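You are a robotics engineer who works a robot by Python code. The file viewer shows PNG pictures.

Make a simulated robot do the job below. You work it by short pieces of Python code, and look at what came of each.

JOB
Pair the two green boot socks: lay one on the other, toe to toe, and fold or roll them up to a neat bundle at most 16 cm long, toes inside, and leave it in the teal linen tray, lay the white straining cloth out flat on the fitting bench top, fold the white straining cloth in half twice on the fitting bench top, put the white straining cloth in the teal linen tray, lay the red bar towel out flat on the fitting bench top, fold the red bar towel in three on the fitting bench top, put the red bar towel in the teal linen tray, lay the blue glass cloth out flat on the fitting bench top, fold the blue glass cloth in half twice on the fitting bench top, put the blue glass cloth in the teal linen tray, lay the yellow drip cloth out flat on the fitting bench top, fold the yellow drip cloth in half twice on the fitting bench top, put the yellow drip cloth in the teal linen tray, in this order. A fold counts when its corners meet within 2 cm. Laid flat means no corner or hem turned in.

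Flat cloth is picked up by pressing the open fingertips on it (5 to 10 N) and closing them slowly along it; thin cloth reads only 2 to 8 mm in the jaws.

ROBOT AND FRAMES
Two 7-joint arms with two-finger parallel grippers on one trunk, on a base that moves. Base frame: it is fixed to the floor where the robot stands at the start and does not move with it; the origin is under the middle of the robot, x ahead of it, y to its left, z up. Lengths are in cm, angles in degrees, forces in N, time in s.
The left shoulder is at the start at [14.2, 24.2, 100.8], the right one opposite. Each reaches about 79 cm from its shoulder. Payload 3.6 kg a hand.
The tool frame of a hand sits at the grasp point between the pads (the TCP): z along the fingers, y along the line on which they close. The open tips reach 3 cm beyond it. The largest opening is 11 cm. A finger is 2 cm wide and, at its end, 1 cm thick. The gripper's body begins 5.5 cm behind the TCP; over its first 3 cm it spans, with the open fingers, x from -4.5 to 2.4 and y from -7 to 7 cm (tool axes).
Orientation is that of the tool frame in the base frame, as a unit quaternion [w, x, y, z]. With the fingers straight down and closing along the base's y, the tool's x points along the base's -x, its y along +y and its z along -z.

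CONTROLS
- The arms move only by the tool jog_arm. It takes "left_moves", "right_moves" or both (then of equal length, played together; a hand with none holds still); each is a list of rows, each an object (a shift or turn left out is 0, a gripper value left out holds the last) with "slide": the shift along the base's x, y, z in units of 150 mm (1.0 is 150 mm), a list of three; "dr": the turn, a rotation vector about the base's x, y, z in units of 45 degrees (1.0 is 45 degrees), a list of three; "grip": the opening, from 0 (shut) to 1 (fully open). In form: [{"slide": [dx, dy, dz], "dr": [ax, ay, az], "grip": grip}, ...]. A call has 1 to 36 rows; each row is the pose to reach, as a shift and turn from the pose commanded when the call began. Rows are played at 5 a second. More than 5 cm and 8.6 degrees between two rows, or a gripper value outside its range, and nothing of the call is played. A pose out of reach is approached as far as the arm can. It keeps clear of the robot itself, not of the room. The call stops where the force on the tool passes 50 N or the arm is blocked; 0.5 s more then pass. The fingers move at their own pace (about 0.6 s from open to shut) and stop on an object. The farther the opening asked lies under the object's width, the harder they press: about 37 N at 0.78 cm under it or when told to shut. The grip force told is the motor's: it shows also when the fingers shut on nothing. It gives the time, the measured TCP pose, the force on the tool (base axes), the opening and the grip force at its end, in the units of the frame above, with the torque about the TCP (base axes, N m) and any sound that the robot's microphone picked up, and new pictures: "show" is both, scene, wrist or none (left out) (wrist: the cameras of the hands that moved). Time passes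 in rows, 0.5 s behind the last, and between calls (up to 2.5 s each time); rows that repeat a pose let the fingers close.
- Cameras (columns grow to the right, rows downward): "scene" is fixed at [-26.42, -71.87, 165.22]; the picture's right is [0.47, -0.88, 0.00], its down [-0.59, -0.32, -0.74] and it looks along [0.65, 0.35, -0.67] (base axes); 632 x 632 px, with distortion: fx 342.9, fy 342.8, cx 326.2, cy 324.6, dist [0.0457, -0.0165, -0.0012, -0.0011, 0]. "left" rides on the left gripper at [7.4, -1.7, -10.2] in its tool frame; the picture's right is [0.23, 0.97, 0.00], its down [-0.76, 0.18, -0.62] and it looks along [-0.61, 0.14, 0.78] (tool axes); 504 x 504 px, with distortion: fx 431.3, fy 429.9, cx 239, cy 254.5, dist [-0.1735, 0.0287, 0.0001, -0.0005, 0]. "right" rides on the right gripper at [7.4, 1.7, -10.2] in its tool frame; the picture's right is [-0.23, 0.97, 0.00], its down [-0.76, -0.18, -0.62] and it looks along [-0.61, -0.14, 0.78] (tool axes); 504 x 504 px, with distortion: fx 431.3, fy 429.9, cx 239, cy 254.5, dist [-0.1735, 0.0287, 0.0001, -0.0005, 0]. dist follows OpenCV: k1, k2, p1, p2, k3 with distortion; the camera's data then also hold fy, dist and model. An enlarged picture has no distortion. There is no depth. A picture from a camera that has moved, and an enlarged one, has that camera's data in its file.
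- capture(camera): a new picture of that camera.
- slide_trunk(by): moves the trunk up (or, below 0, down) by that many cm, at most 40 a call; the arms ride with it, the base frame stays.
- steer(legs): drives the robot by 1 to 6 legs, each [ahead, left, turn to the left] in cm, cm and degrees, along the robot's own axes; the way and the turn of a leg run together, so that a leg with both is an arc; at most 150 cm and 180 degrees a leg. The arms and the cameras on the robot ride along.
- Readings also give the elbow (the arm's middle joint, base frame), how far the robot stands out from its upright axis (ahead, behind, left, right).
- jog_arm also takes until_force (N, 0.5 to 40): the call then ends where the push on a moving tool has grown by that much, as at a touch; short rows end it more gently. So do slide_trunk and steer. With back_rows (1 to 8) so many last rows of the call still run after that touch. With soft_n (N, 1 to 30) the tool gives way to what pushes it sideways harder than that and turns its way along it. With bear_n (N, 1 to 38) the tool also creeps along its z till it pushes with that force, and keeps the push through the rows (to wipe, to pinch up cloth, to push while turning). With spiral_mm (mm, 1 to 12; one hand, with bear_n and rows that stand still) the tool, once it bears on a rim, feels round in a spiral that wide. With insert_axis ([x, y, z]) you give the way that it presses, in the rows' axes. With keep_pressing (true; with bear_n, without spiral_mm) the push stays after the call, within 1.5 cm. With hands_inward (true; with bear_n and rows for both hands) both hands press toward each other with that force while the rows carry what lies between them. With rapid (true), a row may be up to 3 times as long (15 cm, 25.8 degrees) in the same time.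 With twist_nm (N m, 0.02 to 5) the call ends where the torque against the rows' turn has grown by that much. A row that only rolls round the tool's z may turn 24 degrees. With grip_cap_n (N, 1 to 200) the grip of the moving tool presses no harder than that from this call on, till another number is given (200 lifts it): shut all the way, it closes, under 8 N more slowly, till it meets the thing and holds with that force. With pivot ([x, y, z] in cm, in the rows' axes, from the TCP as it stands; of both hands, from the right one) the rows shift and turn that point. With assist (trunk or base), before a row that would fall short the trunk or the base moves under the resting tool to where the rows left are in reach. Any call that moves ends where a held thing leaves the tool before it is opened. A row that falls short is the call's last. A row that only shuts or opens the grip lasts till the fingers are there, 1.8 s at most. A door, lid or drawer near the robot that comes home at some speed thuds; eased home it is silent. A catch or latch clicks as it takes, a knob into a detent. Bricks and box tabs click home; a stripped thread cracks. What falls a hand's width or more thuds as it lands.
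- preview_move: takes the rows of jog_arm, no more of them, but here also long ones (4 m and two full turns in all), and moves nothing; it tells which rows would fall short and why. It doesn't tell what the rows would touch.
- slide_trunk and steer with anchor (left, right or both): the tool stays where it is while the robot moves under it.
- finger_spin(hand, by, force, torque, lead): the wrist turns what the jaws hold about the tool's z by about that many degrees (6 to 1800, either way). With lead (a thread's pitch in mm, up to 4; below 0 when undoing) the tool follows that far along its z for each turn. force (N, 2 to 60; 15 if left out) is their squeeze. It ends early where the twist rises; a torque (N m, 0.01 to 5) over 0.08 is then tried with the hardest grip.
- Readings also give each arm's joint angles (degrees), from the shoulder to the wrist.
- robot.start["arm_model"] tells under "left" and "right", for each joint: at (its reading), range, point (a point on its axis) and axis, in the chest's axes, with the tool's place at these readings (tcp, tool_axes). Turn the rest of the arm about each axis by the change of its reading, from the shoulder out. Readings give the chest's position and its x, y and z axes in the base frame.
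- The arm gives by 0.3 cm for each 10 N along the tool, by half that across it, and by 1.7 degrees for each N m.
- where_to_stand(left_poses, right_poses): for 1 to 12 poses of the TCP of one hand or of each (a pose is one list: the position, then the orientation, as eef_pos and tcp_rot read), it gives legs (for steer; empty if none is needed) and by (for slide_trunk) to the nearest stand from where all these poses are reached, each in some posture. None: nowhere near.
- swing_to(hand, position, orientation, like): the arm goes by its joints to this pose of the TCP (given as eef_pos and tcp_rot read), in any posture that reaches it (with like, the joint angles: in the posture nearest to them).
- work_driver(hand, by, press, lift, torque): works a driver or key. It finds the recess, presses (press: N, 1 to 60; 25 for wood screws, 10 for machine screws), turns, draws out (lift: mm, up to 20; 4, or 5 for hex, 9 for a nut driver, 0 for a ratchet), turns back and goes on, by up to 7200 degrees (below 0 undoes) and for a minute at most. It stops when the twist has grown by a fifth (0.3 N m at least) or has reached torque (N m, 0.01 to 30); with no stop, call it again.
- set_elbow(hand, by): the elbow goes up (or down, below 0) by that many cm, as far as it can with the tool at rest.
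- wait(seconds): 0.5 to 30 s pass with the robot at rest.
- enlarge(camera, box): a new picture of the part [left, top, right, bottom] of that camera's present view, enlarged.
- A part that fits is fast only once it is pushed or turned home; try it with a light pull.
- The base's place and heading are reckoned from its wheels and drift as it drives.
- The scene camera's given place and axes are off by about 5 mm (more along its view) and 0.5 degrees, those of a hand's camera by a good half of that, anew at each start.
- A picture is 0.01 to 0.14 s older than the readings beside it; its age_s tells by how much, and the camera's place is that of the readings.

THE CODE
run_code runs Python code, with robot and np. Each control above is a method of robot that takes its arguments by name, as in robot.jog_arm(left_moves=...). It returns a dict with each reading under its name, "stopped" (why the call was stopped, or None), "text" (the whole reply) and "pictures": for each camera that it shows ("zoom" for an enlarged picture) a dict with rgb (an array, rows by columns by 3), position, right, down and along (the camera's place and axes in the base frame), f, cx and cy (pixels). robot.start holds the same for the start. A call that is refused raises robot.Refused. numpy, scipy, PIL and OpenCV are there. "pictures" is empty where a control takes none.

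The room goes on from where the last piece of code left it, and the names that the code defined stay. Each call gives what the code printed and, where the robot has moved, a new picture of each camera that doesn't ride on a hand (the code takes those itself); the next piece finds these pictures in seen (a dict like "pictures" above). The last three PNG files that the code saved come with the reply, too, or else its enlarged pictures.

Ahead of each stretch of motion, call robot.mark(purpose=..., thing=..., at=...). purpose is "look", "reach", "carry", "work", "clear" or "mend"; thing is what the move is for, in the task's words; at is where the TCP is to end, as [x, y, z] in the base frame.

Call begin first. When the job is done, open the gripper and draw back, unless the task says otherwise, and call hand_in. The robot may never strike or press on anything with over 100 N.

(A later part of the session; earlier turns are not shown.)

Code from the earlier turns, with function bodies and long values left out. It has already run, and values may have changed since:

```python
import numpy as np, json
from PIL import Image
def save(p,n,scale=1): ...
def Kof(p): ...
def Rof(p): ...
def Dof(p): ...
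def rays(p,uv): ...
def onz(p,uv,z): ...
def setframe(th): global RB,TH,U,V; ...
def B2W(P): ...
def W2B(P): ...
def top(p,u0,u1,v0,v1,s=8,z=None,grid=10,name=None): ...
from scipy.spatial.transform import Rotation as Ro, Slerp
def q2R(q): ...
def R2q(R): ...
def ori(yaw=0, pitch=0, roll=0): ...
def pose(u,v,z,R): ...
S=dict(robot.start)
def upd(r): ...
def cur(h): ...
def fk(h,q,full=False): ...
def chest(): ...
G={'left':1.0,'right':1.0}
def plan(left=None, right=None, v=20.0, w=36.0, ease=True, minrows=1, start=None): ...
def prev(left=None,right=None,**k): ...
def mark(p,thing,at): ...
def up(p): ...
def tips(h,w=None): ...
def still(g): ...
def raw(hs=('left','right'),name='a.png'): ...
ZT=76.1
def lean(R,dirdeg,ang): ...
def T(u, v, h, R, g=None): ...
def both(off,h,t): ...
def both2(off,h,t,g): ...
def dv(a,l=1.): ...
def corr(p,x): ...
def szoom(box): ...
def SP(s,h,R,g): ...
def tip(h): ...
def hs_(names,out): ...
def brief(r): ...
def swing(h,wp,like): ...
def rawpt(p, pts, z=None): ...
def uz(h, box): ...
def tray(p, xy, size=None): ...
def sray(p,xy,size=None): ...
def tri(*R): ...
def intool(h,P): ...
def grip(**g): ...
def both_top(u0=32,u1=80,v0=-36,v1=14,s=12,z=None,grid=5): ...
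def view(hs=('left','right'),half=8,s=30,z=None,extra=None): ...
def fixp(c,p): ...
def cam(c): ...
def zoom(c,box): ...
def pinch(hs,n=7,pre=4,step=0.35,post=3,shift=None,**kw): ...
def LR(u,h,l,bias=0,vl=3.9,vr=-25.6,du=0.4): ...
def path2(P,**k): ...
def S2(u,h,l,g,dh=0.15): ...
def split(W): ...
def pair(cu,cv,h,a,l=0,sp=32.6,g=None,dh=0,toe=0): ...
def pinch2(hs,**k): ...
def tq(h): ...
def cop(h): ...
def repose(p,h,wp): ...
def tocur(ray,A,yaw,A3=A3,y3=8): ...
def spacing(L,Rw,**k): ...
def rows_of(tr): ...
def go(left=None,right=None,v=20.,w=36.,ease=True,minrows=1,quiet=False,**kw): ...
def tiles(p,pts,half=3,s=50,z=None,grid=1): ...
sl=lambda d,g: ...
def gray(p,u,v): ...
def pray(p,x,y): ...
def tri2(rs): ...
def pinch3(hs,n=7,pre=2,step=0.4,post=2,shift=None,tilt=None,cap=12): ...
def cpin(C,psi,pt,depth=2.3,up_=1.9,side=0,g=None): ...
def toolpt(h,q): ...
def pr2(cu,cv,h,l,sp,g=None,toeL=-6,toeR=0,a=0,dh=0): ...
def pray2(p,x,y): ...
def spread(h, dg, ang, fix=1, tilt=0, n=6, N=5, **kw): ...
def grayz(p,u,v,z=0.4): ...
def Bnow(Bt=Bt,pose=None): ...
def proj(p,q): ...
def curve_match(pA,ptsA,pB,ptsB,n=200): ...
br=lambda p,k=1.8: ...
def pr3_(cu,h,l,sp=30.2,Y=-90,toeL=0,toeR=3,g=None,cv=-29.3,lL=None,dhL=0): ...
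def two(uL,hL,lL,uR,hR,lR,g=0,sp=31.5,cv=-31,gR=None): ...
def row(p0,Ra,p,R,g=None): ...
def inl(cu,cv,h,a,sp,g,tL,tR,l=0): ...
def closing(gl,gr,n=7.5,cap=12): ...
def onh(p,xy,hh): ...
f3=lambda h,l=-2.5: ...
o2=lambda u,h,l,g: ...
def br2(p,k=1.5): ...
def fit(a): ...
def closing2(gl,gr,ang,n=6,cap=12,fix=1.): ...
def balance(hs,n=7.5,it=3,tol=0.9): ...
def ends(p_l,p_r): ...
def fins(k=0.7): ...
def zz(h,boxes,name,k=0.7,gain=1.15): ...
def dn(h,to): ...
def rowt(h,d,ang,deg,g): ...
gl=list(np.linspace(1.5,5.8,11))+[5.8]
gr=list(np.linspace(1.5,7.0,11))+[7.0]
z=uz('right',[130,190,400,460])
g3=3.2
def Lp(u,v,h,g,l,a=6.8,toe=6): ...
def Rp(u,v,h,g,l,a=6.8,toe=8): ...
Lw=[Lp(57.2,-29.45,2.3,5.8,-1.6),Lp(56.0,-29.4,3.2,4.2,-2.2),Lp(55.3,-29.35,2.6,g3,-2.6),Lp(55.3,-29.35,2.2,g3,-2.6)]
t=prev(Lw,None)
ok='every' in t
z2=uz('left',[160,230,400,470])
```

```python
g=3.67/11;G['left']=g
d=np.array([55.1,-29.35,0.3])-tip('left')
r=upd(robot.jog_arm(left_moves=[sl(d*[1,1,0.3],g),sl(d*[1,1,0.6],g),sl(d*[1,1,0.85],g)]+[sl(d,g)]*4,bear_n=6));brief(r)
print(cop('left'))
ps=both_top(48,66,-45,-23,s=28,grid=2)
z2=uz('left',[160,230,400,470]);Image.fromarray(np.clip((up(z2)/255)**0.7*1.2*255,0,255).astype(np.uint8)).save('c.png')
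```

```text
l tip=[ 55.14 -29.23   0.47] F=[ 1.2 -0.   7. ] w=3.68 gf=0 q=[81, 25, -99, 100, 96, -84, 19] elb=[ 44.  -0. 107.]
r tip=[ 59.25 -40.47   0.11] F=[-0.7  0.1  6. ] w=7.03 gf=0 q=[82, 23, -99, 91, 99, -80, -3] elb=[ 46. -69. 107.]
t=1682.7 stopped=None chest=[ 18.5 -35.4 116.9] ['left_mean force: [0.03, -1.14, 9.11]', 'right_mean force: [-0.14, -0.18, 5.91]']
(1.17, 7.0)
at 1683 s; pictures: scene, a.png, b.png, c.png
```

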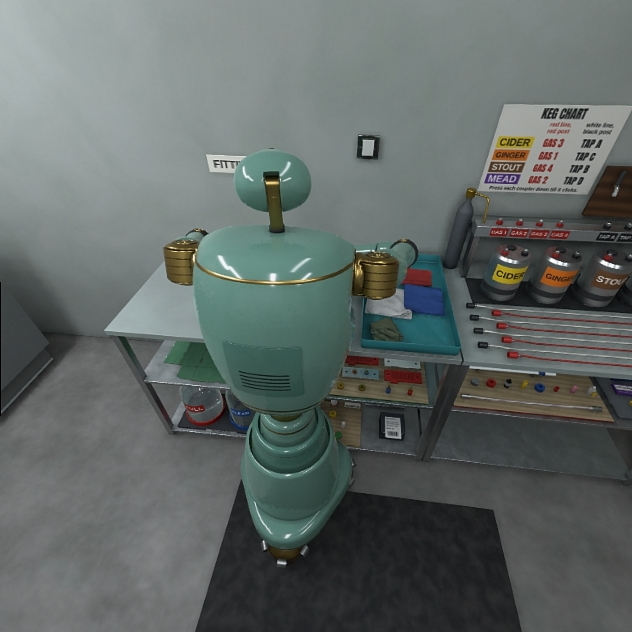

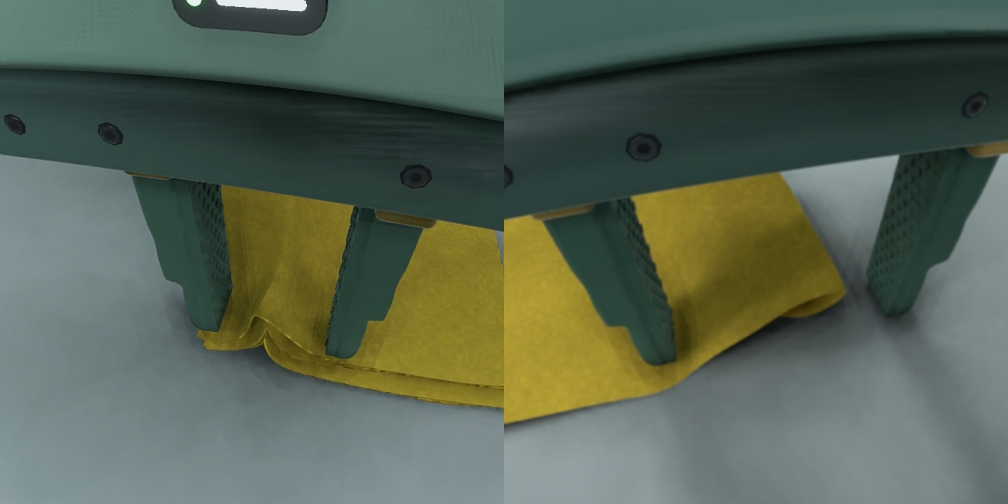

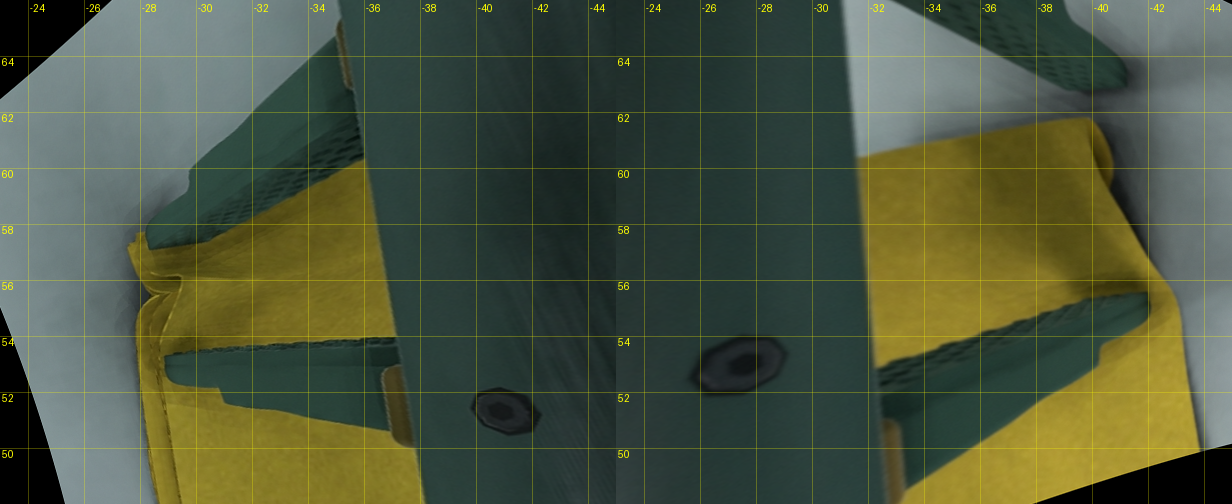

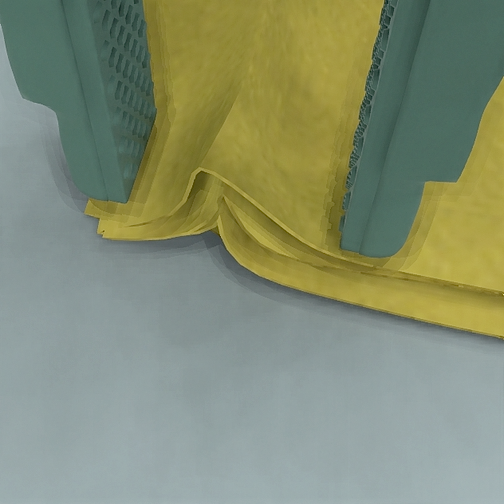

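```python
r=spread('left',3.4,6.8,fix=1,tilt=0.4,n=5,N=9);brief(r)
ps=both_top(48,66,-45,-23,s=28,grid=2)
z=uz('right',[130,190,400,460]);z2=uz('left',[130,190,400,460])
Image.fromarray(np.clip((np.hstack([up(z2),up(z)])/255)**0.7*1.2*255,0,255).astype(np.uint8)).save('c.png')
```

```text
(-3.62, 3.1) [ 56.69 -29.2    0.24]
l tip=[ 56.69 -29.2    0.24] F=[ 0.  -0.2  3.1] w=7.05 gf=0 q=[81, 24, -98, 97, 96, -84, 16] elb=[ 44.  -1. 107.]
r tip=[ 59.26 -40.47   0.11] F=[-0.7  0.1  6.3] w=7.03 gf=1 q=[82, 23, -99, 91, 99, -80, -3] elb=[ 46. -69. 108.]
t=1684.8 stopped=None chest=[ 18.6 -35.4 116.9] []
at 1685 s; pictures: scene, a.png, b.png, c.png
```

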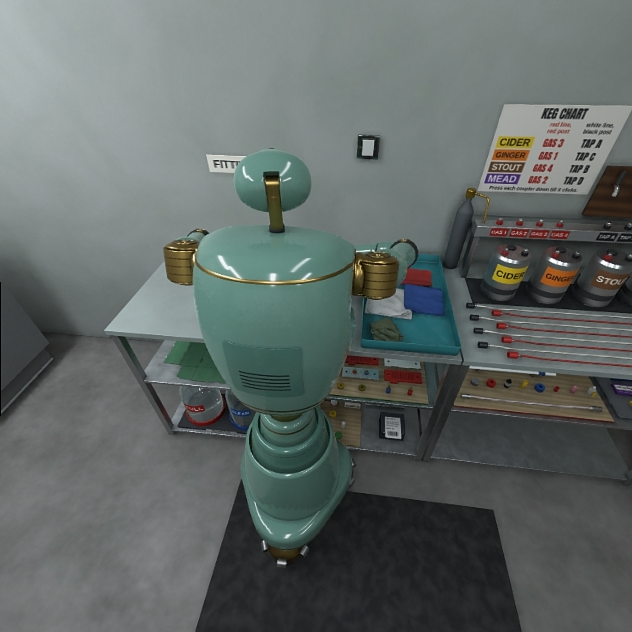

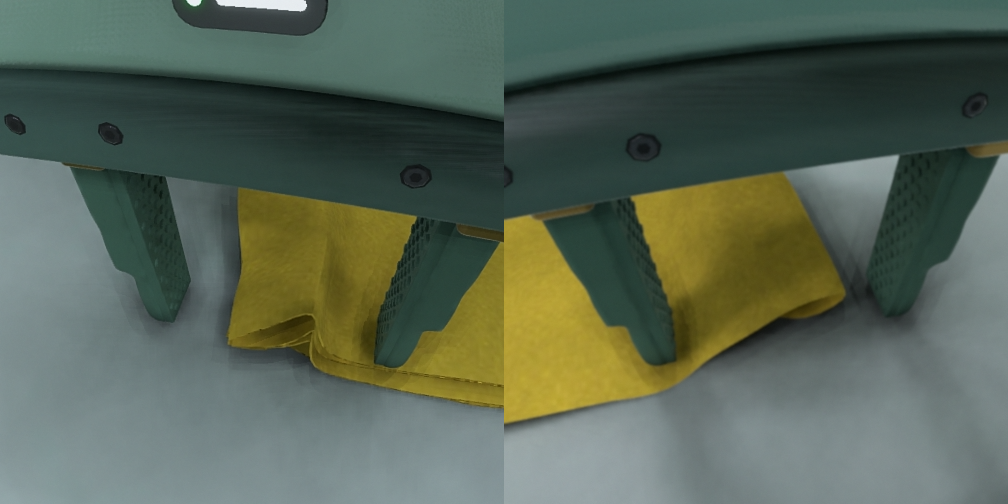

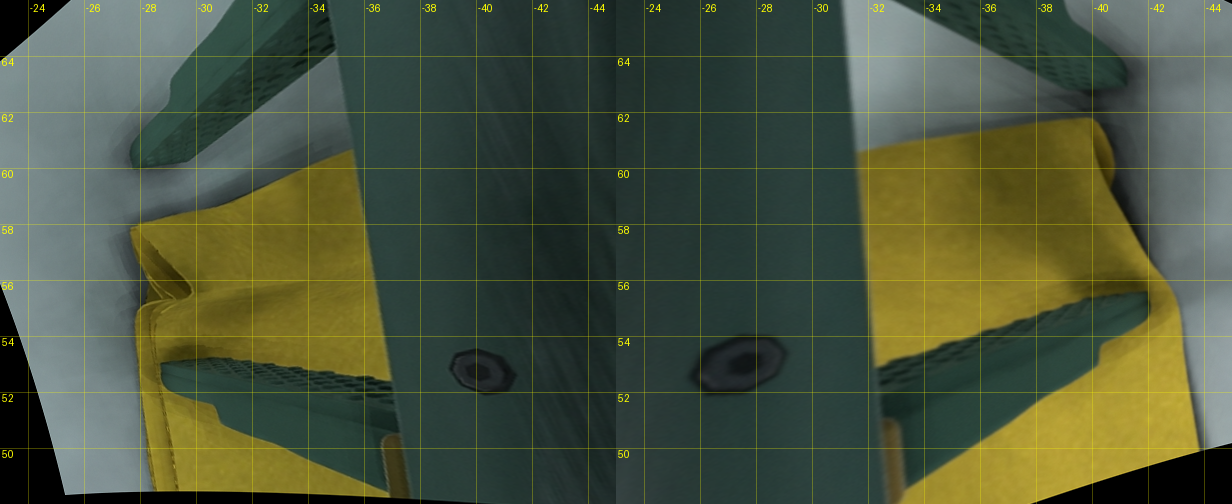

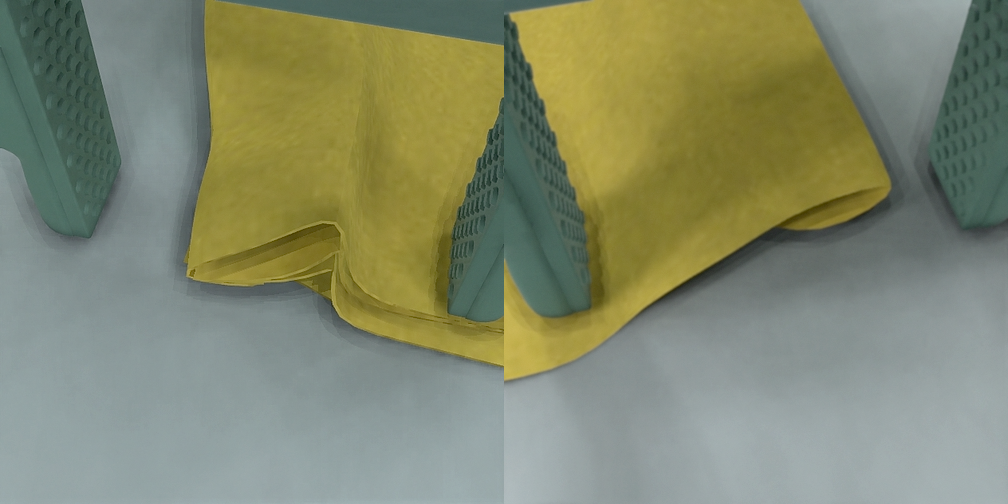

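```python
Lw=[Lp(56.6,-29.25,2.0,6.8,-2.2),Lp(55.6,-29.25,3.3,4.6,-2.6),Lp(54.75,-29.3,2.8,3.4,-3.0),Lp(54.75,-29.3,2.0,3.4,-3.0)]
r=go(Lw,None,v=7,quiet=True)
r=upd(robot.jog_arm(left_moves=[still(3.3/11)]*1)) if False else r
g=r['left_gripper_width']/11;G['left']=g;print(g*11)
d=np.array([56.45-g*5.5,-29.3,0.3])-tip('left')
r=upd(robot.jog_arm(left_moves=[sl(d*[1,1,0.3],g),sl(d*[1,1,0.6],g),sl(d*[1,1,0.85],g)]+[sl(d,g)]*3,bear_n=6));brief(r)
print(cop('left'))
z1=uz('left',[160,230,400,470])
r=spread('left',1.2,6.8,fix=1,tilt=0.0,n=6,N=3);brief(r)
z2=uz('left',[160,230,400,470])
ps=both_top(48,66,-45,-23,s=28,grid=2)
Image.fromarray(np.clip((np.hstack([up(z1),up(z2)])/255)**0.7*1.2*255,0,255).astype(np.uint8)).save('c.png')
```

```text
4.61
l tip=[ 54.1  -29.39   0.56] F=[-0.1  0.2  6.7] w=4.61 gf=0 q=[81, 26, -99, 103, 95, -84, 21] elb=[ 44.  -0. 107.]
r tip=[ 59.24 -40.46   0.11] F=[0.4 0.7 5.9] w=7.01 gf=0 q=[82, 23, -99, 91, 99, -80, -3] elb=[ 45. -69. 107.]
t=1688.2 stopped=None chest=[ 18.5 -35.4 116.9] ['left_mean force: [-0.96, -0.17, 9.82]', 'right_mean force: [-0.22, -0.34, 5.77]']
(3.16, 6.7)
(3.64, 6.3) [ 54.52 -29.25   0.6 ]
l tip=[ 54.52 -29.25   0.6 ] F=[-2.  -0.5  6.5] w=5.76 gf=0 q=[81, 26, -99, 102, 95, -84, 20] elb=[ 44.   0. 107.]
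r tip=[ 59.26 -40.47   0.12] F=[-0.4  0.1  4.7] w=7.01 gf=1 q=[82, 23, -99, 91, 99, -80, -3] elb=[ 45. -69. 107.]
t=1689.2 stopped=None chest=[ 18.5 -35.4 116.9] []
at 1689 s; pictures: scene, a.png, b.png, c.png
```

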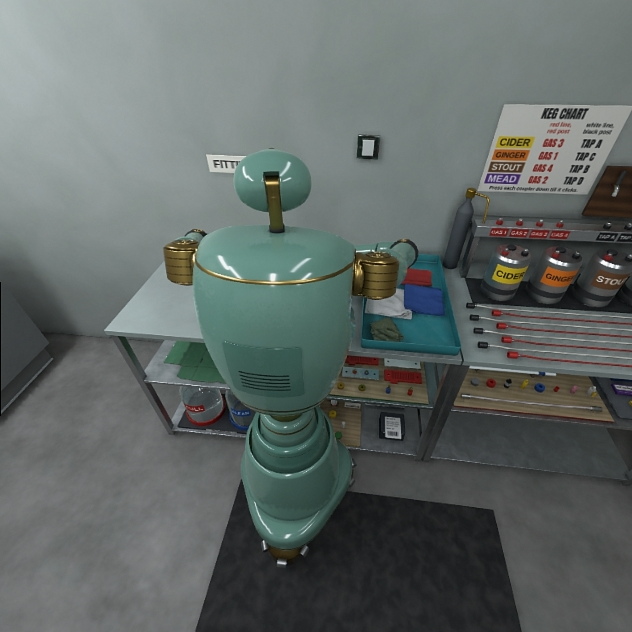

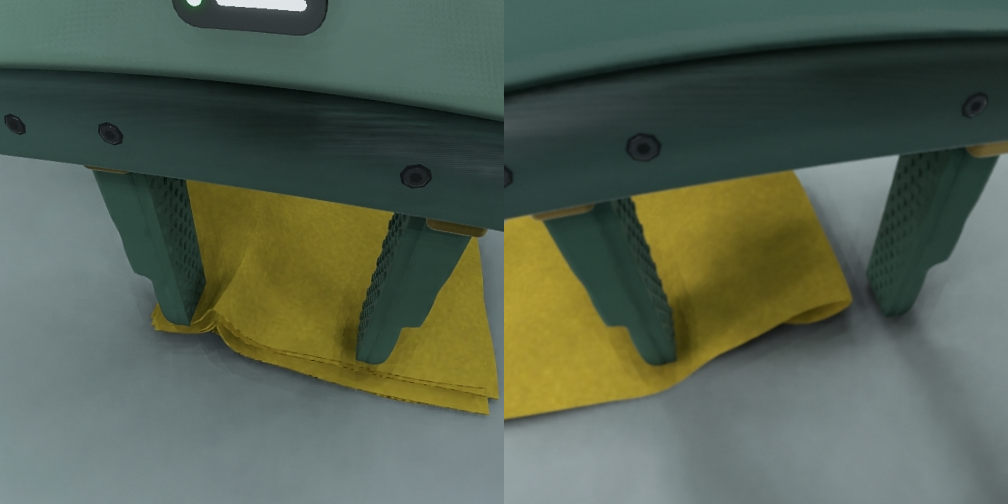

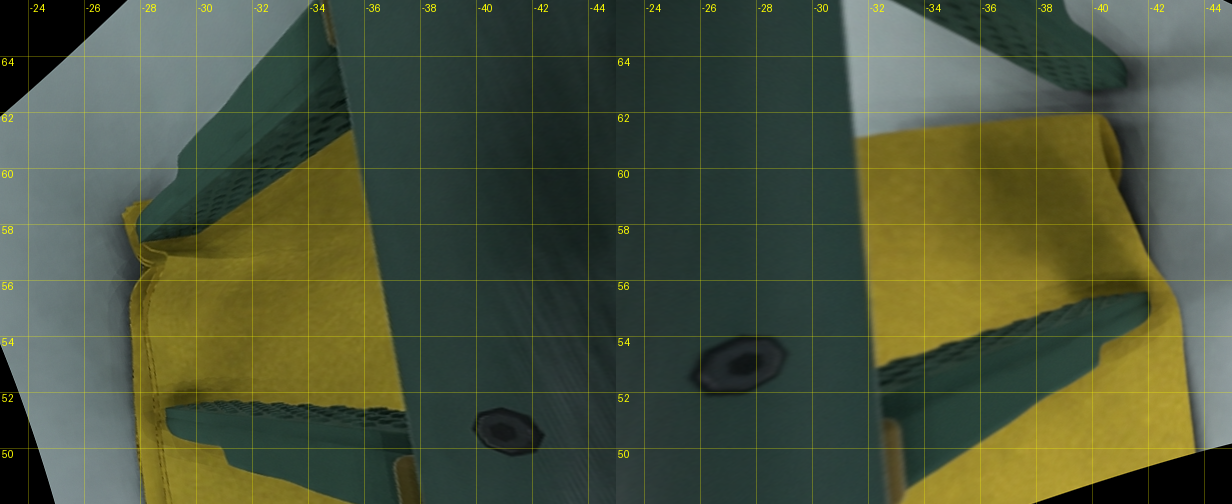

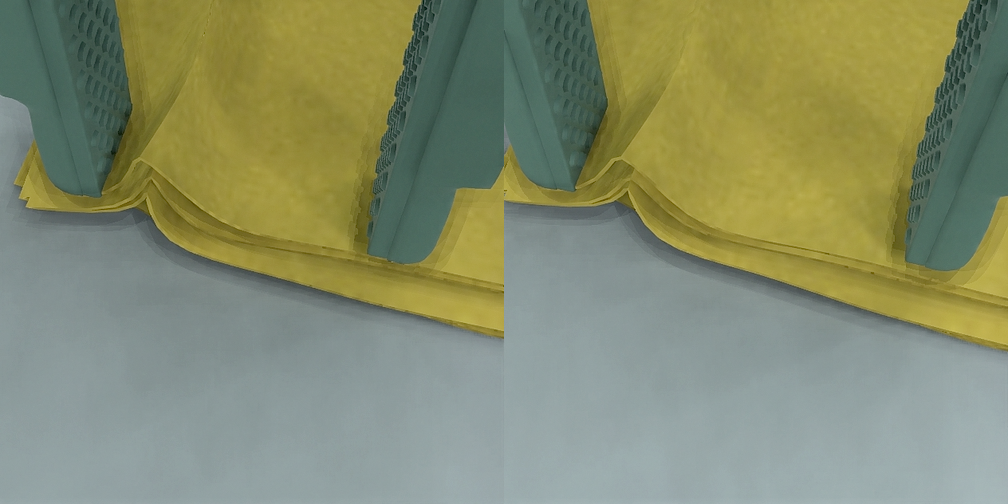

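```python
g=G['left']
r=upd(robot.jog_arm(left_moves=[rowt('left',[0,0,-0.08],6.8,1.3,g)]+[rowt('left',[0,0,-0.16],6.8,2.6,g)]*3,bear_n=7));print(cop('left'),tip('left').round(2))
balance(('left',),n=7,it=2,tol=1.2)
r=spread('left',1.4,6.8,fix=1,tilt=0.0,n=7,N=4);brief(r)
z1=uz('left',[130,210,400,480])
ps=both_top(48,66,-45,-23,s=28,grid=2)
Image.fromarray(np.clip((up(z1)/255)**0.7*1.2*255,0,255).astype(np.uint8)).save('c.png')
```

```text
(1.77, 6.6) [ 54.6  -29.36   0.56]
{'left': 1.77}
{'left': 2.44}
{'left': (2.13, 6.5)}
(1.59, 7.1) [ 55.17 -29.29   0.42]
l tip=[ 55.17 -29.29   0.42] F=[-1.6 -0.7  7.2] w=7.18 gf=0 q=[80, 26, -99, 103, 91, -84, 22] elb=[ 44.   0. 107.]
r tip=[ 59.26 -40.47   0.11] F=[-0.2  0.4  5.8] w=7.04 gf=0 q=[82, 23, -99, 91, 99, -80, -3] elb=[ 46. -69. 107.]
t=1693.5 stopped=None chest=[ 18.5 -35.4 116.9] []
at 1694 s; pictures: scene, a.png, b.png, c.png
```

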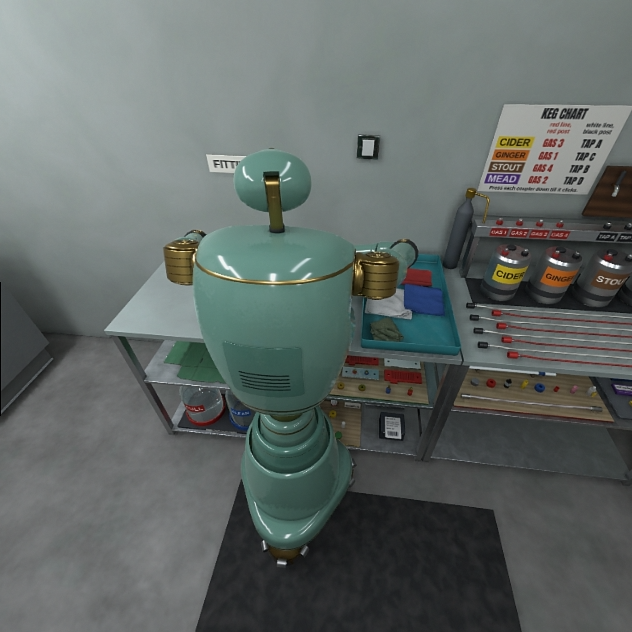

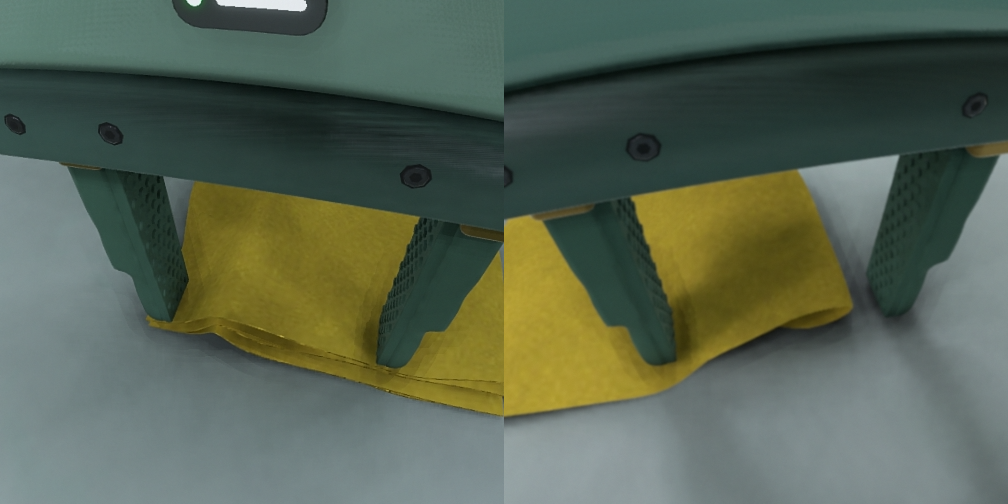

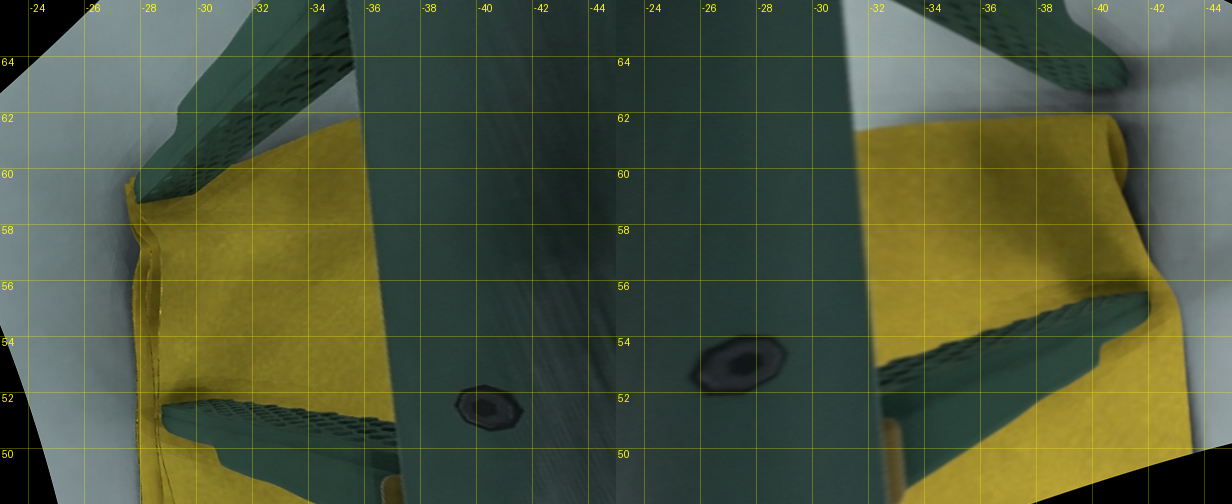

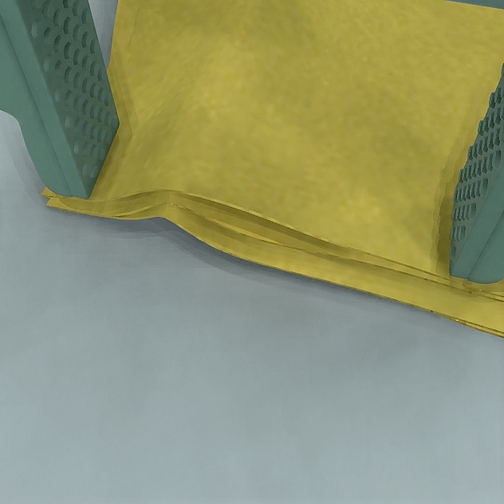

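```python
z2=uz('left',[135,285,235,385]);z=uz('right',[265,265,365,365])
Image.fromarray(np.clip((np.hstack([up(z2),up(z)])/255)**0.6*1.25*255,0,255).astype(np.uint8)).resize((1512,756),Image.LANCZOS).save('c.png')
ps=both_top(42,66,-47,-23,s=24,grid=2)
```

```text
at 1694 s; pictures: t2.png, a.png, b.png
```

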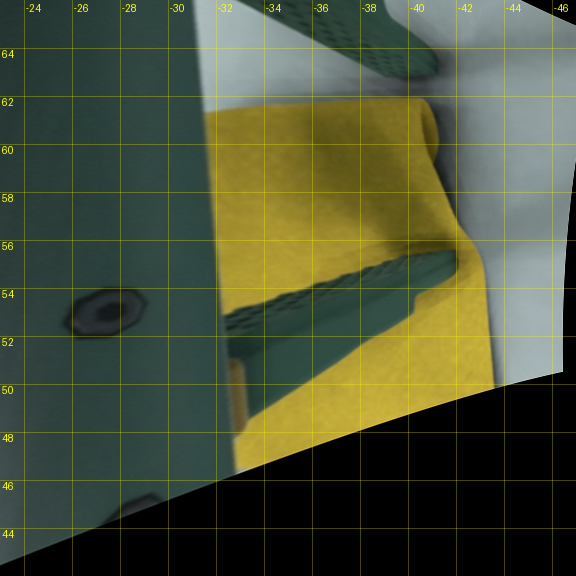

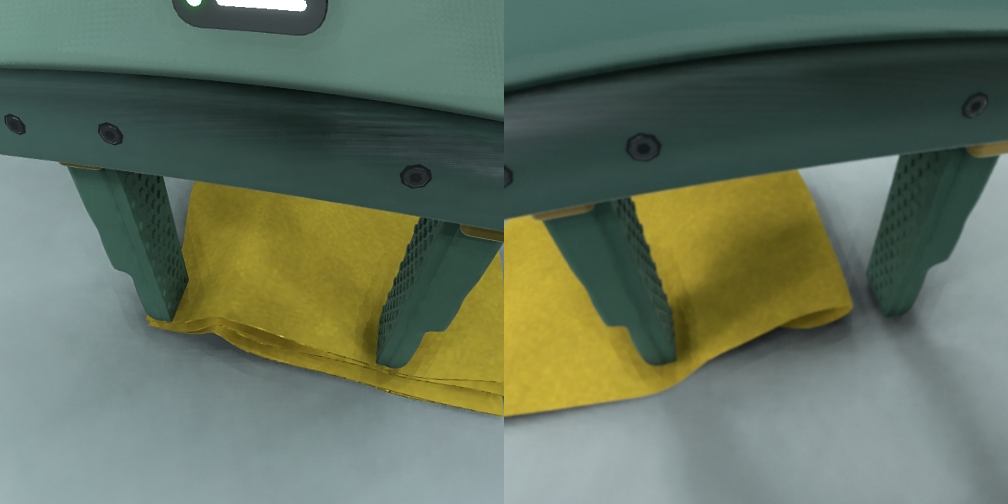

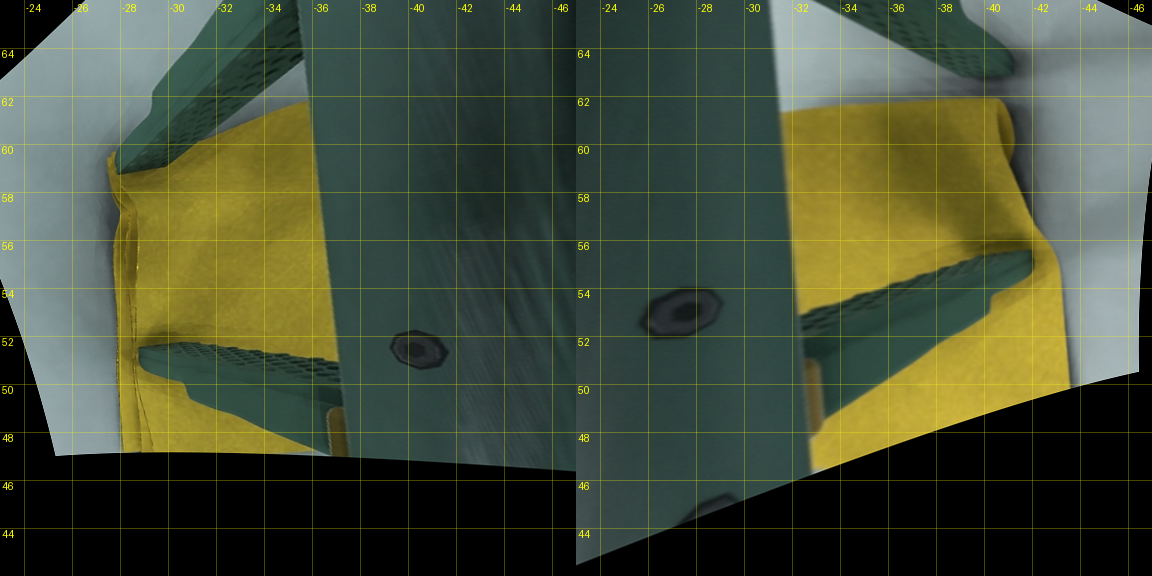

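```python
Image.open('c.png').save('c.png')
```

```text
at 1694 s; pictures: c.png
```

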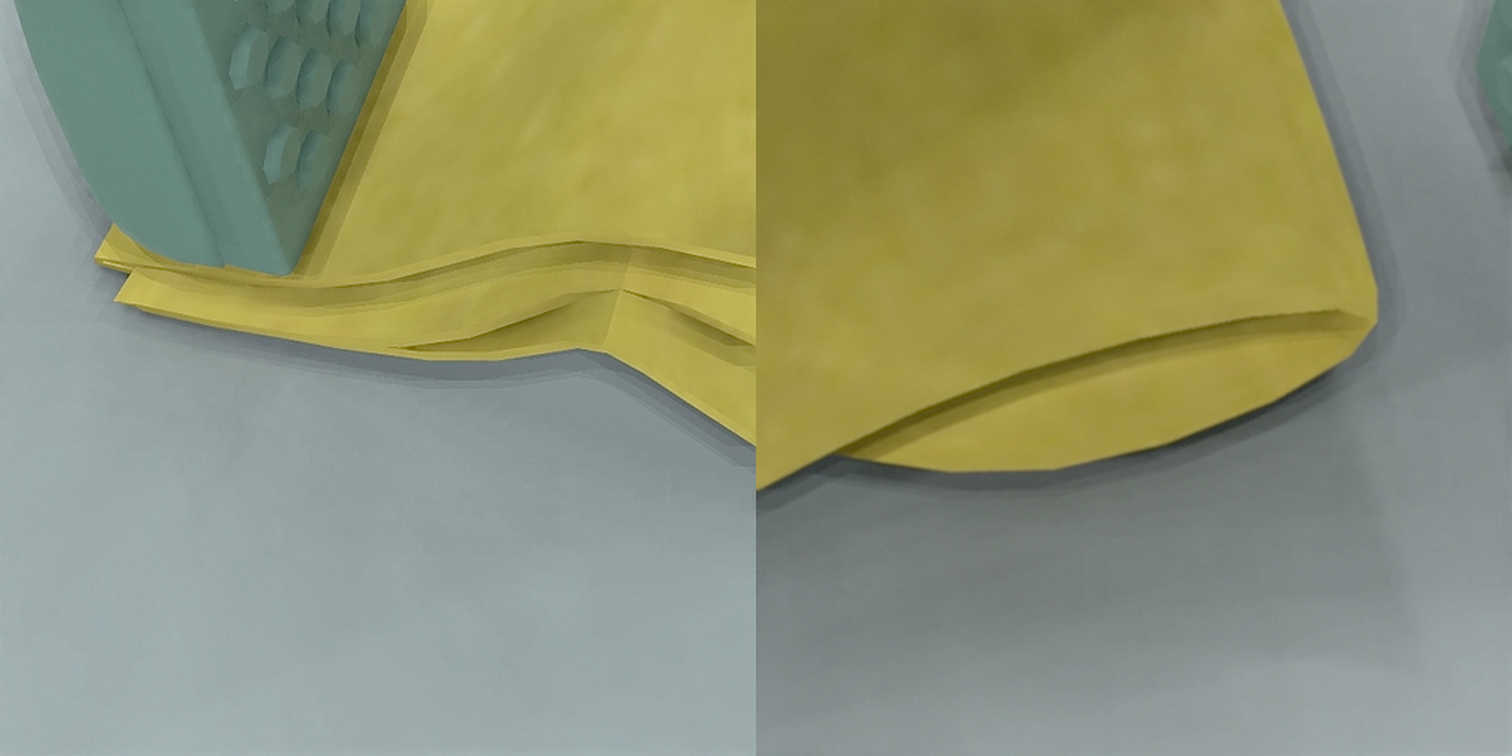

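```python
Rw=[Rp(59.3,-40.45,2.4,7.0,-1.2,a=6),Rp(60.75,-40.2,3.0,3.8,-2.5,a=4),Rp(60.75,-40.2,2.1,3.8,-2.5,a=4)]
t=prev(None,Rw);ok='every' in t;print(ok)
if ok:
    mark('reach','yellow drip cloth',[60.8,-40.2,ZT+3.3])
    r=go(None,Rw,v=7)
    g=r['right_gripper_width']/11;G['right']=g
    d=np.array([58.85+g*5.5,-40.2,0.3])-tip('right')
    r=upd(robot.jog_arm(right_moves=[sl(d*[1,1,0.3],g),sl(d*[1,1,0.6],g),sl(d*[1,1,0.85],g)]+[sl(d,g)]*3,bear_n=4));brief(r)
    print(cop('right'))
ps=both_top(48,66,-45,-23,s=28,grid=2)
z=uz('right',[160,220,400,460]);Image.fromarray(np.clip((up(z)/255)**0.7*1.2*255,0,255).astype(np.uint8)).save('c.png')
```

```text
3 rows: every row is in reach
True
l tip=[ 55.2  -29.3    0.41] F=[-0.8 -0.7  5.4] w=7.18 gf=0 q=[80, 26, -99, 103, 91, -84, 22] elb=[ 44.   0. 107.]
r tip=[ 60.92 -40.14   2.08] F=[-0.4  0.1 -0.2] w=4.91 gf=0 q=[85, 22, -98, 87, 104, -83, -3] elb=[ 46. -68. 108.]
t=1695.3 stopped=None chest=[ 18.6 -35.4 116.9] []
l tip=[ 55.18 -29.27   0.41] F=[-0.7 -0.8  6.6] w=7.18 gf=0 q=[80, 26, -99, 103, 90, -84, 22] elb=[ 44.   0. 107.]
r tip=[ 61.39 -40.23   0.21] F=[-4.2  3.7  7.1] w=4.86 gf=0 q=[82, 21, -97, 84, 103, -81, -5] elb=[ 46. -68. 107.]
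t=1696.8 stopped=None chest=[ 18.5 -35.5 116.9] ['left_mean force: [0.65, -0.88, 5.83]', 'right_mean force: [-8.85, -0.44, 11.13]']
(-2.79, 6.3)
at 1697 s; pictures: scene, a.png, b.png, c.png
```

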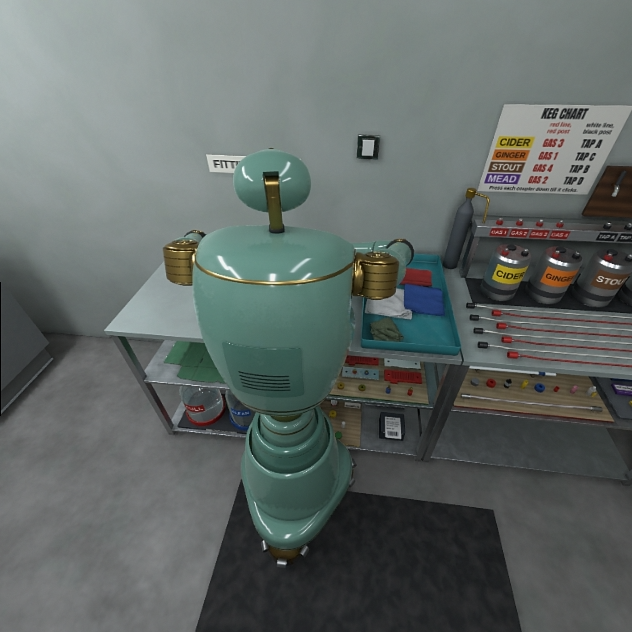

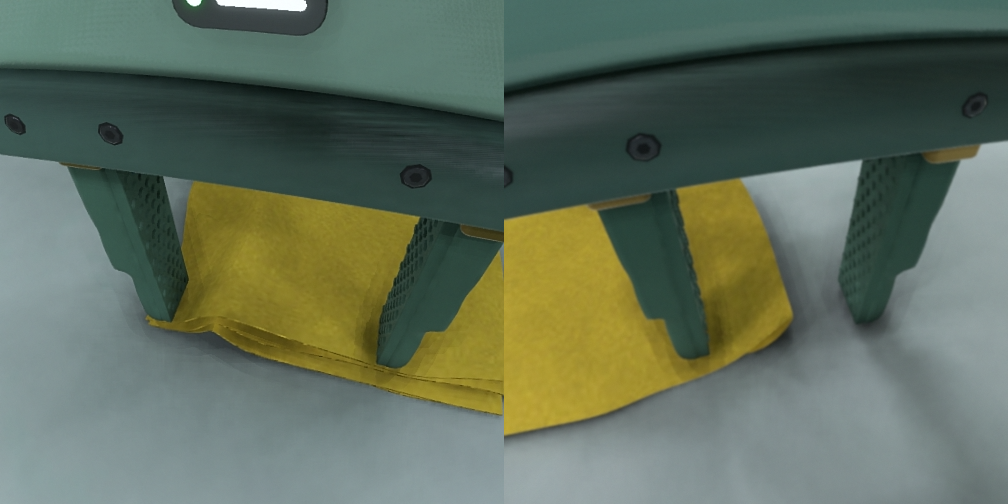

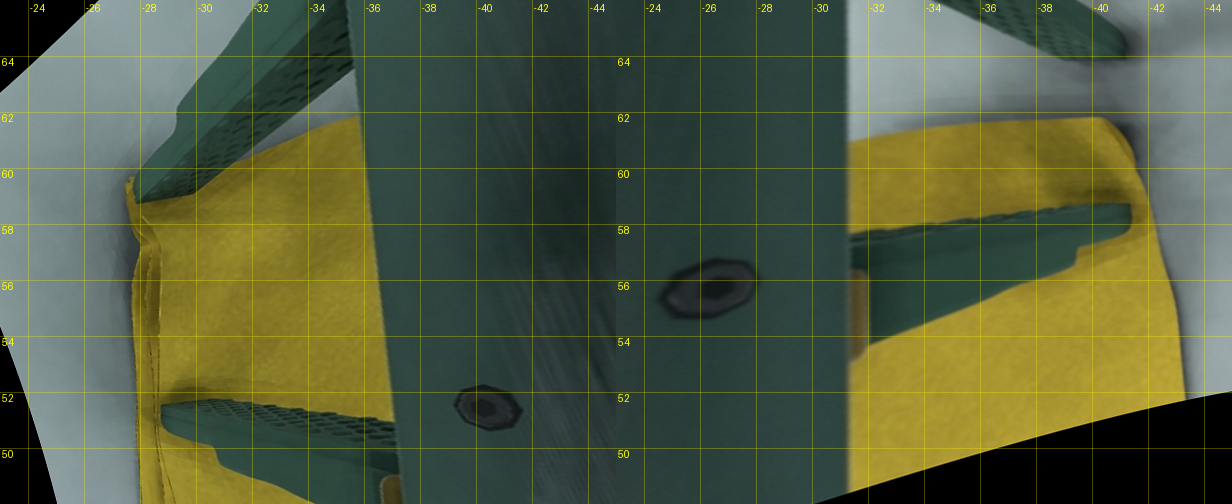

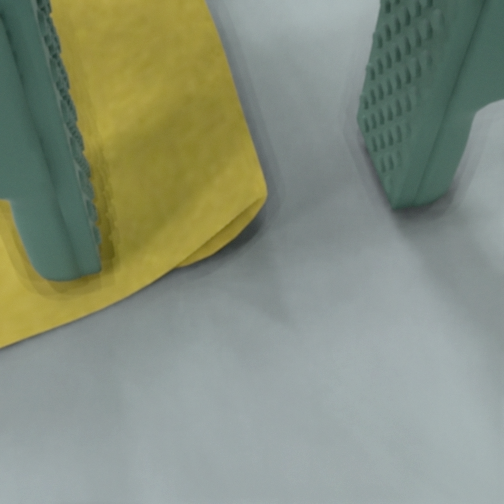

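```python
def rock(h,seq,a,**kw):
    # seq: (extra lean in degrees, opening in cm); the near fingertip's rounded outer edge keeps its place
    p0,R0=cur(h);e=B2W(list(dv(a,1.))+[0]);w0=S[h+'_gripper_width']
    y=R0.apply([0,1,0.]);s=-np.sign(y@e)      # tool y sign of the near finger
    P=p0+R0.apply([0,s*(w0/2+0.7),2.7]);rows=[]
    for dl,w in seq:
        Q=lean(Ro.identity(),a,dl+1e-6);R=Q*R0;p=P-R.apply([0,s*(w/2+0.7),2.7])
        rows.append({'slide':[float(x) for x in (p-p0)/15],'dr':[float(x) for x in np.degrees(Q.as_rotvec())/45],'grip':float(w/11)})
    t=robot.preview_move(**{h+'_moves':rows})['text']
    if 'every' not in t: print(t);return None
    r=upd(robot.jog_arm(**{h+'_moves':rows},**kw));G[h]=seq[-1][1]/11;brief(r);return r
mark('reach','yellow drip cloth',[59,-40.2,ZT+3.5])
seq=[(2,4.86),(3.5,4.45),(4,4.05),(4.5,3.65),(5,3.25),(5.5,2.85),(6,2.45),(10,2.45),(14,2.45),(18,2.45),(22,2.45),(26,2.45),(26,2.45)]
r=rock('right',seq,4,bear_n=3.5)
print(cop('right'))
ps=both_top(48,66,-45,-23,s=28,grid=2)
z=uz('right',[180,240,380,440]);Image.fromarray(np.clip((up(z)/255)**0.7*1.2*255,0,255).astype(np.uint8)).save('c.png')
```

```text
l tip=[ 55.19 -29.28   0.42] F=[-1.9  0.2  6.7] w=7.18 gf=0 q=[80, 26, -99, 103, 91, -84, 22] elb=[ 44.   0. 107.]
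r tip=[ 60.04 -40.15   1.02] F=[-1.   0.6  7.1] w=2.39 gf=0 q=[78, 28, -101, 109, 62, -79, 21] elb=[ 44. -72. 106.]
t=1699.8 stopped=None chest=[ 18.5 -35.5 116.9] []
(1.86, 6.7)
at 1700 s; pictures: scene, a.png, b.png, c.png
```

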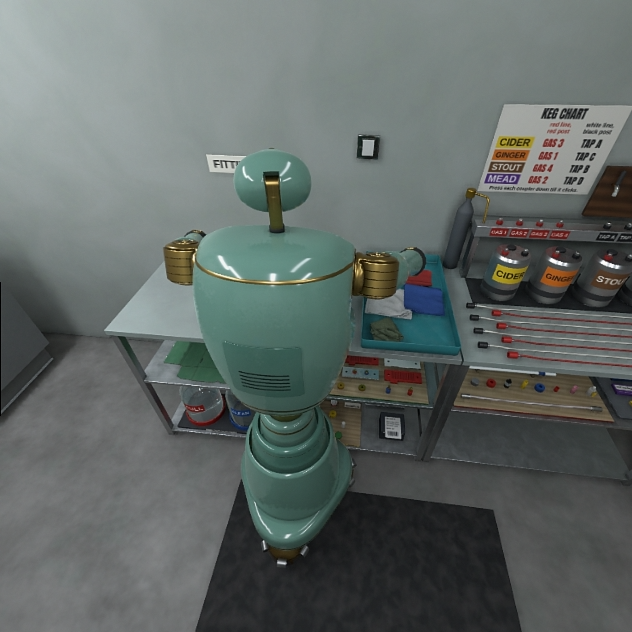

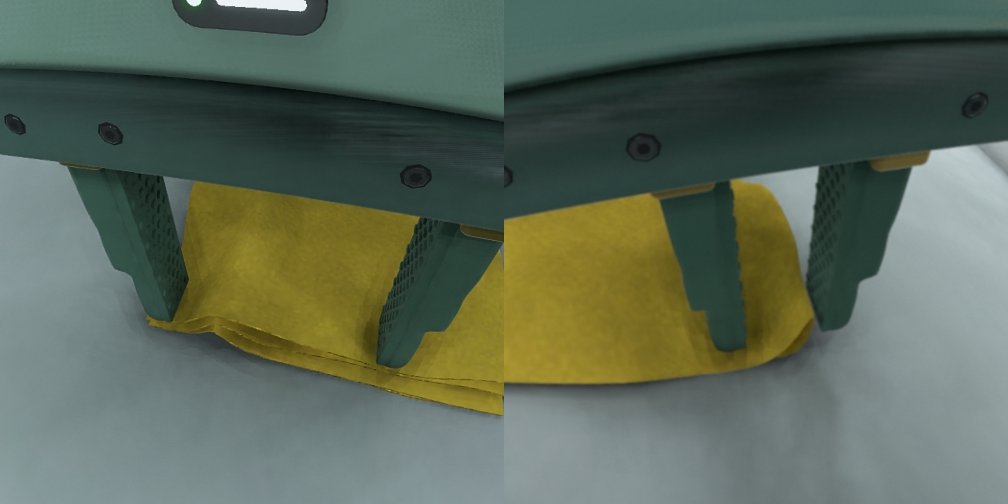

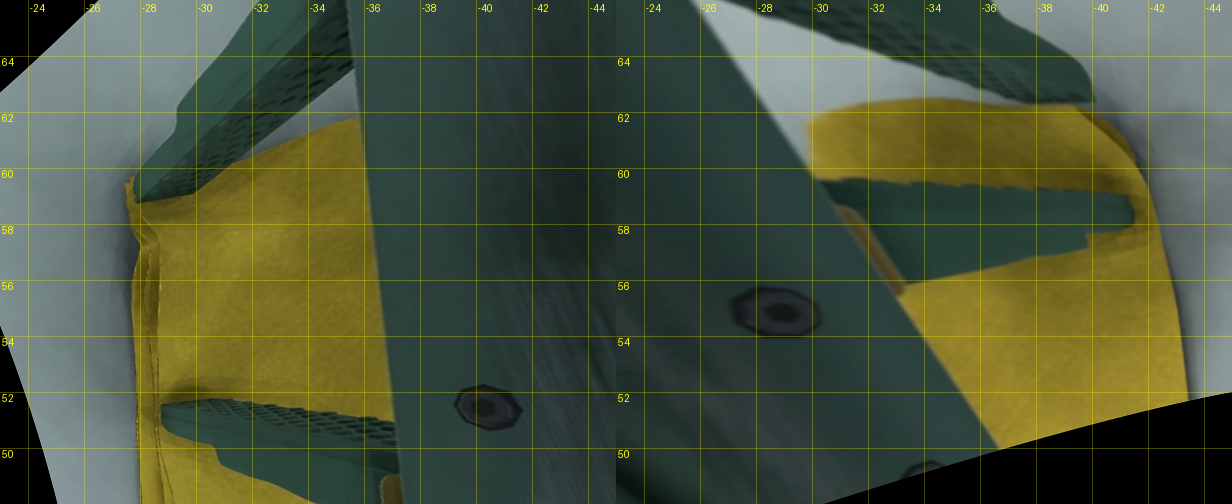

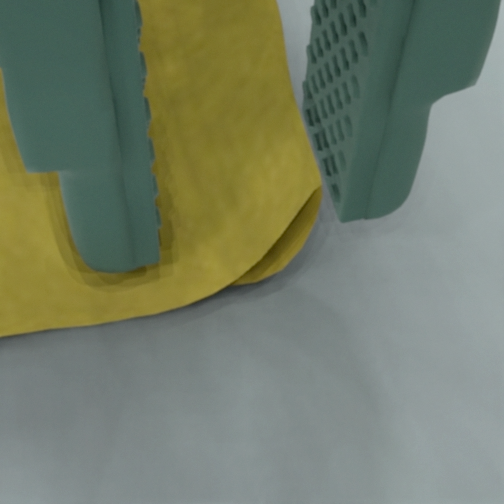

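```python
seq=[(0,2.05),(0,1.7),(-3,1.35),(-7,1.35),(-11,1.35),(-11,1.35)]
r=rock('right',seq,4,bear_n=3.5)
print(cop('right'))
ps=both_top(48,66,-45,-23,s=28,grid=2)
z=uz('right',[200,250,360,410]);Image.fromarray(np.clip((up(z)/255)**0.7*1.2*255,0,255).astype(np.uint8)).save('c.png')
```

```text
l tip=[ 55.2  -29.29   0.42] F=[-1.4  0.1  6.6] w=7.18 gf=0 q=[80, 26, -99, 103, 91, -84, 22] elb=[ 44.   0. 107.]
r tip=[ 59.5  -40.33   0.53] F=[ 0.1 -0.2  3. ] w=1.35 gf=0 q=[81, 26, -100, 102, 78, -77, 12] elb=[ 45. -70. 107.]
t=1701.3 stopped=None chest=[ 18.4 -35.4 116.9] []
(1.56, 2.9)
at 1701 s; pictures: scene, a.png, b.png, c.png
```

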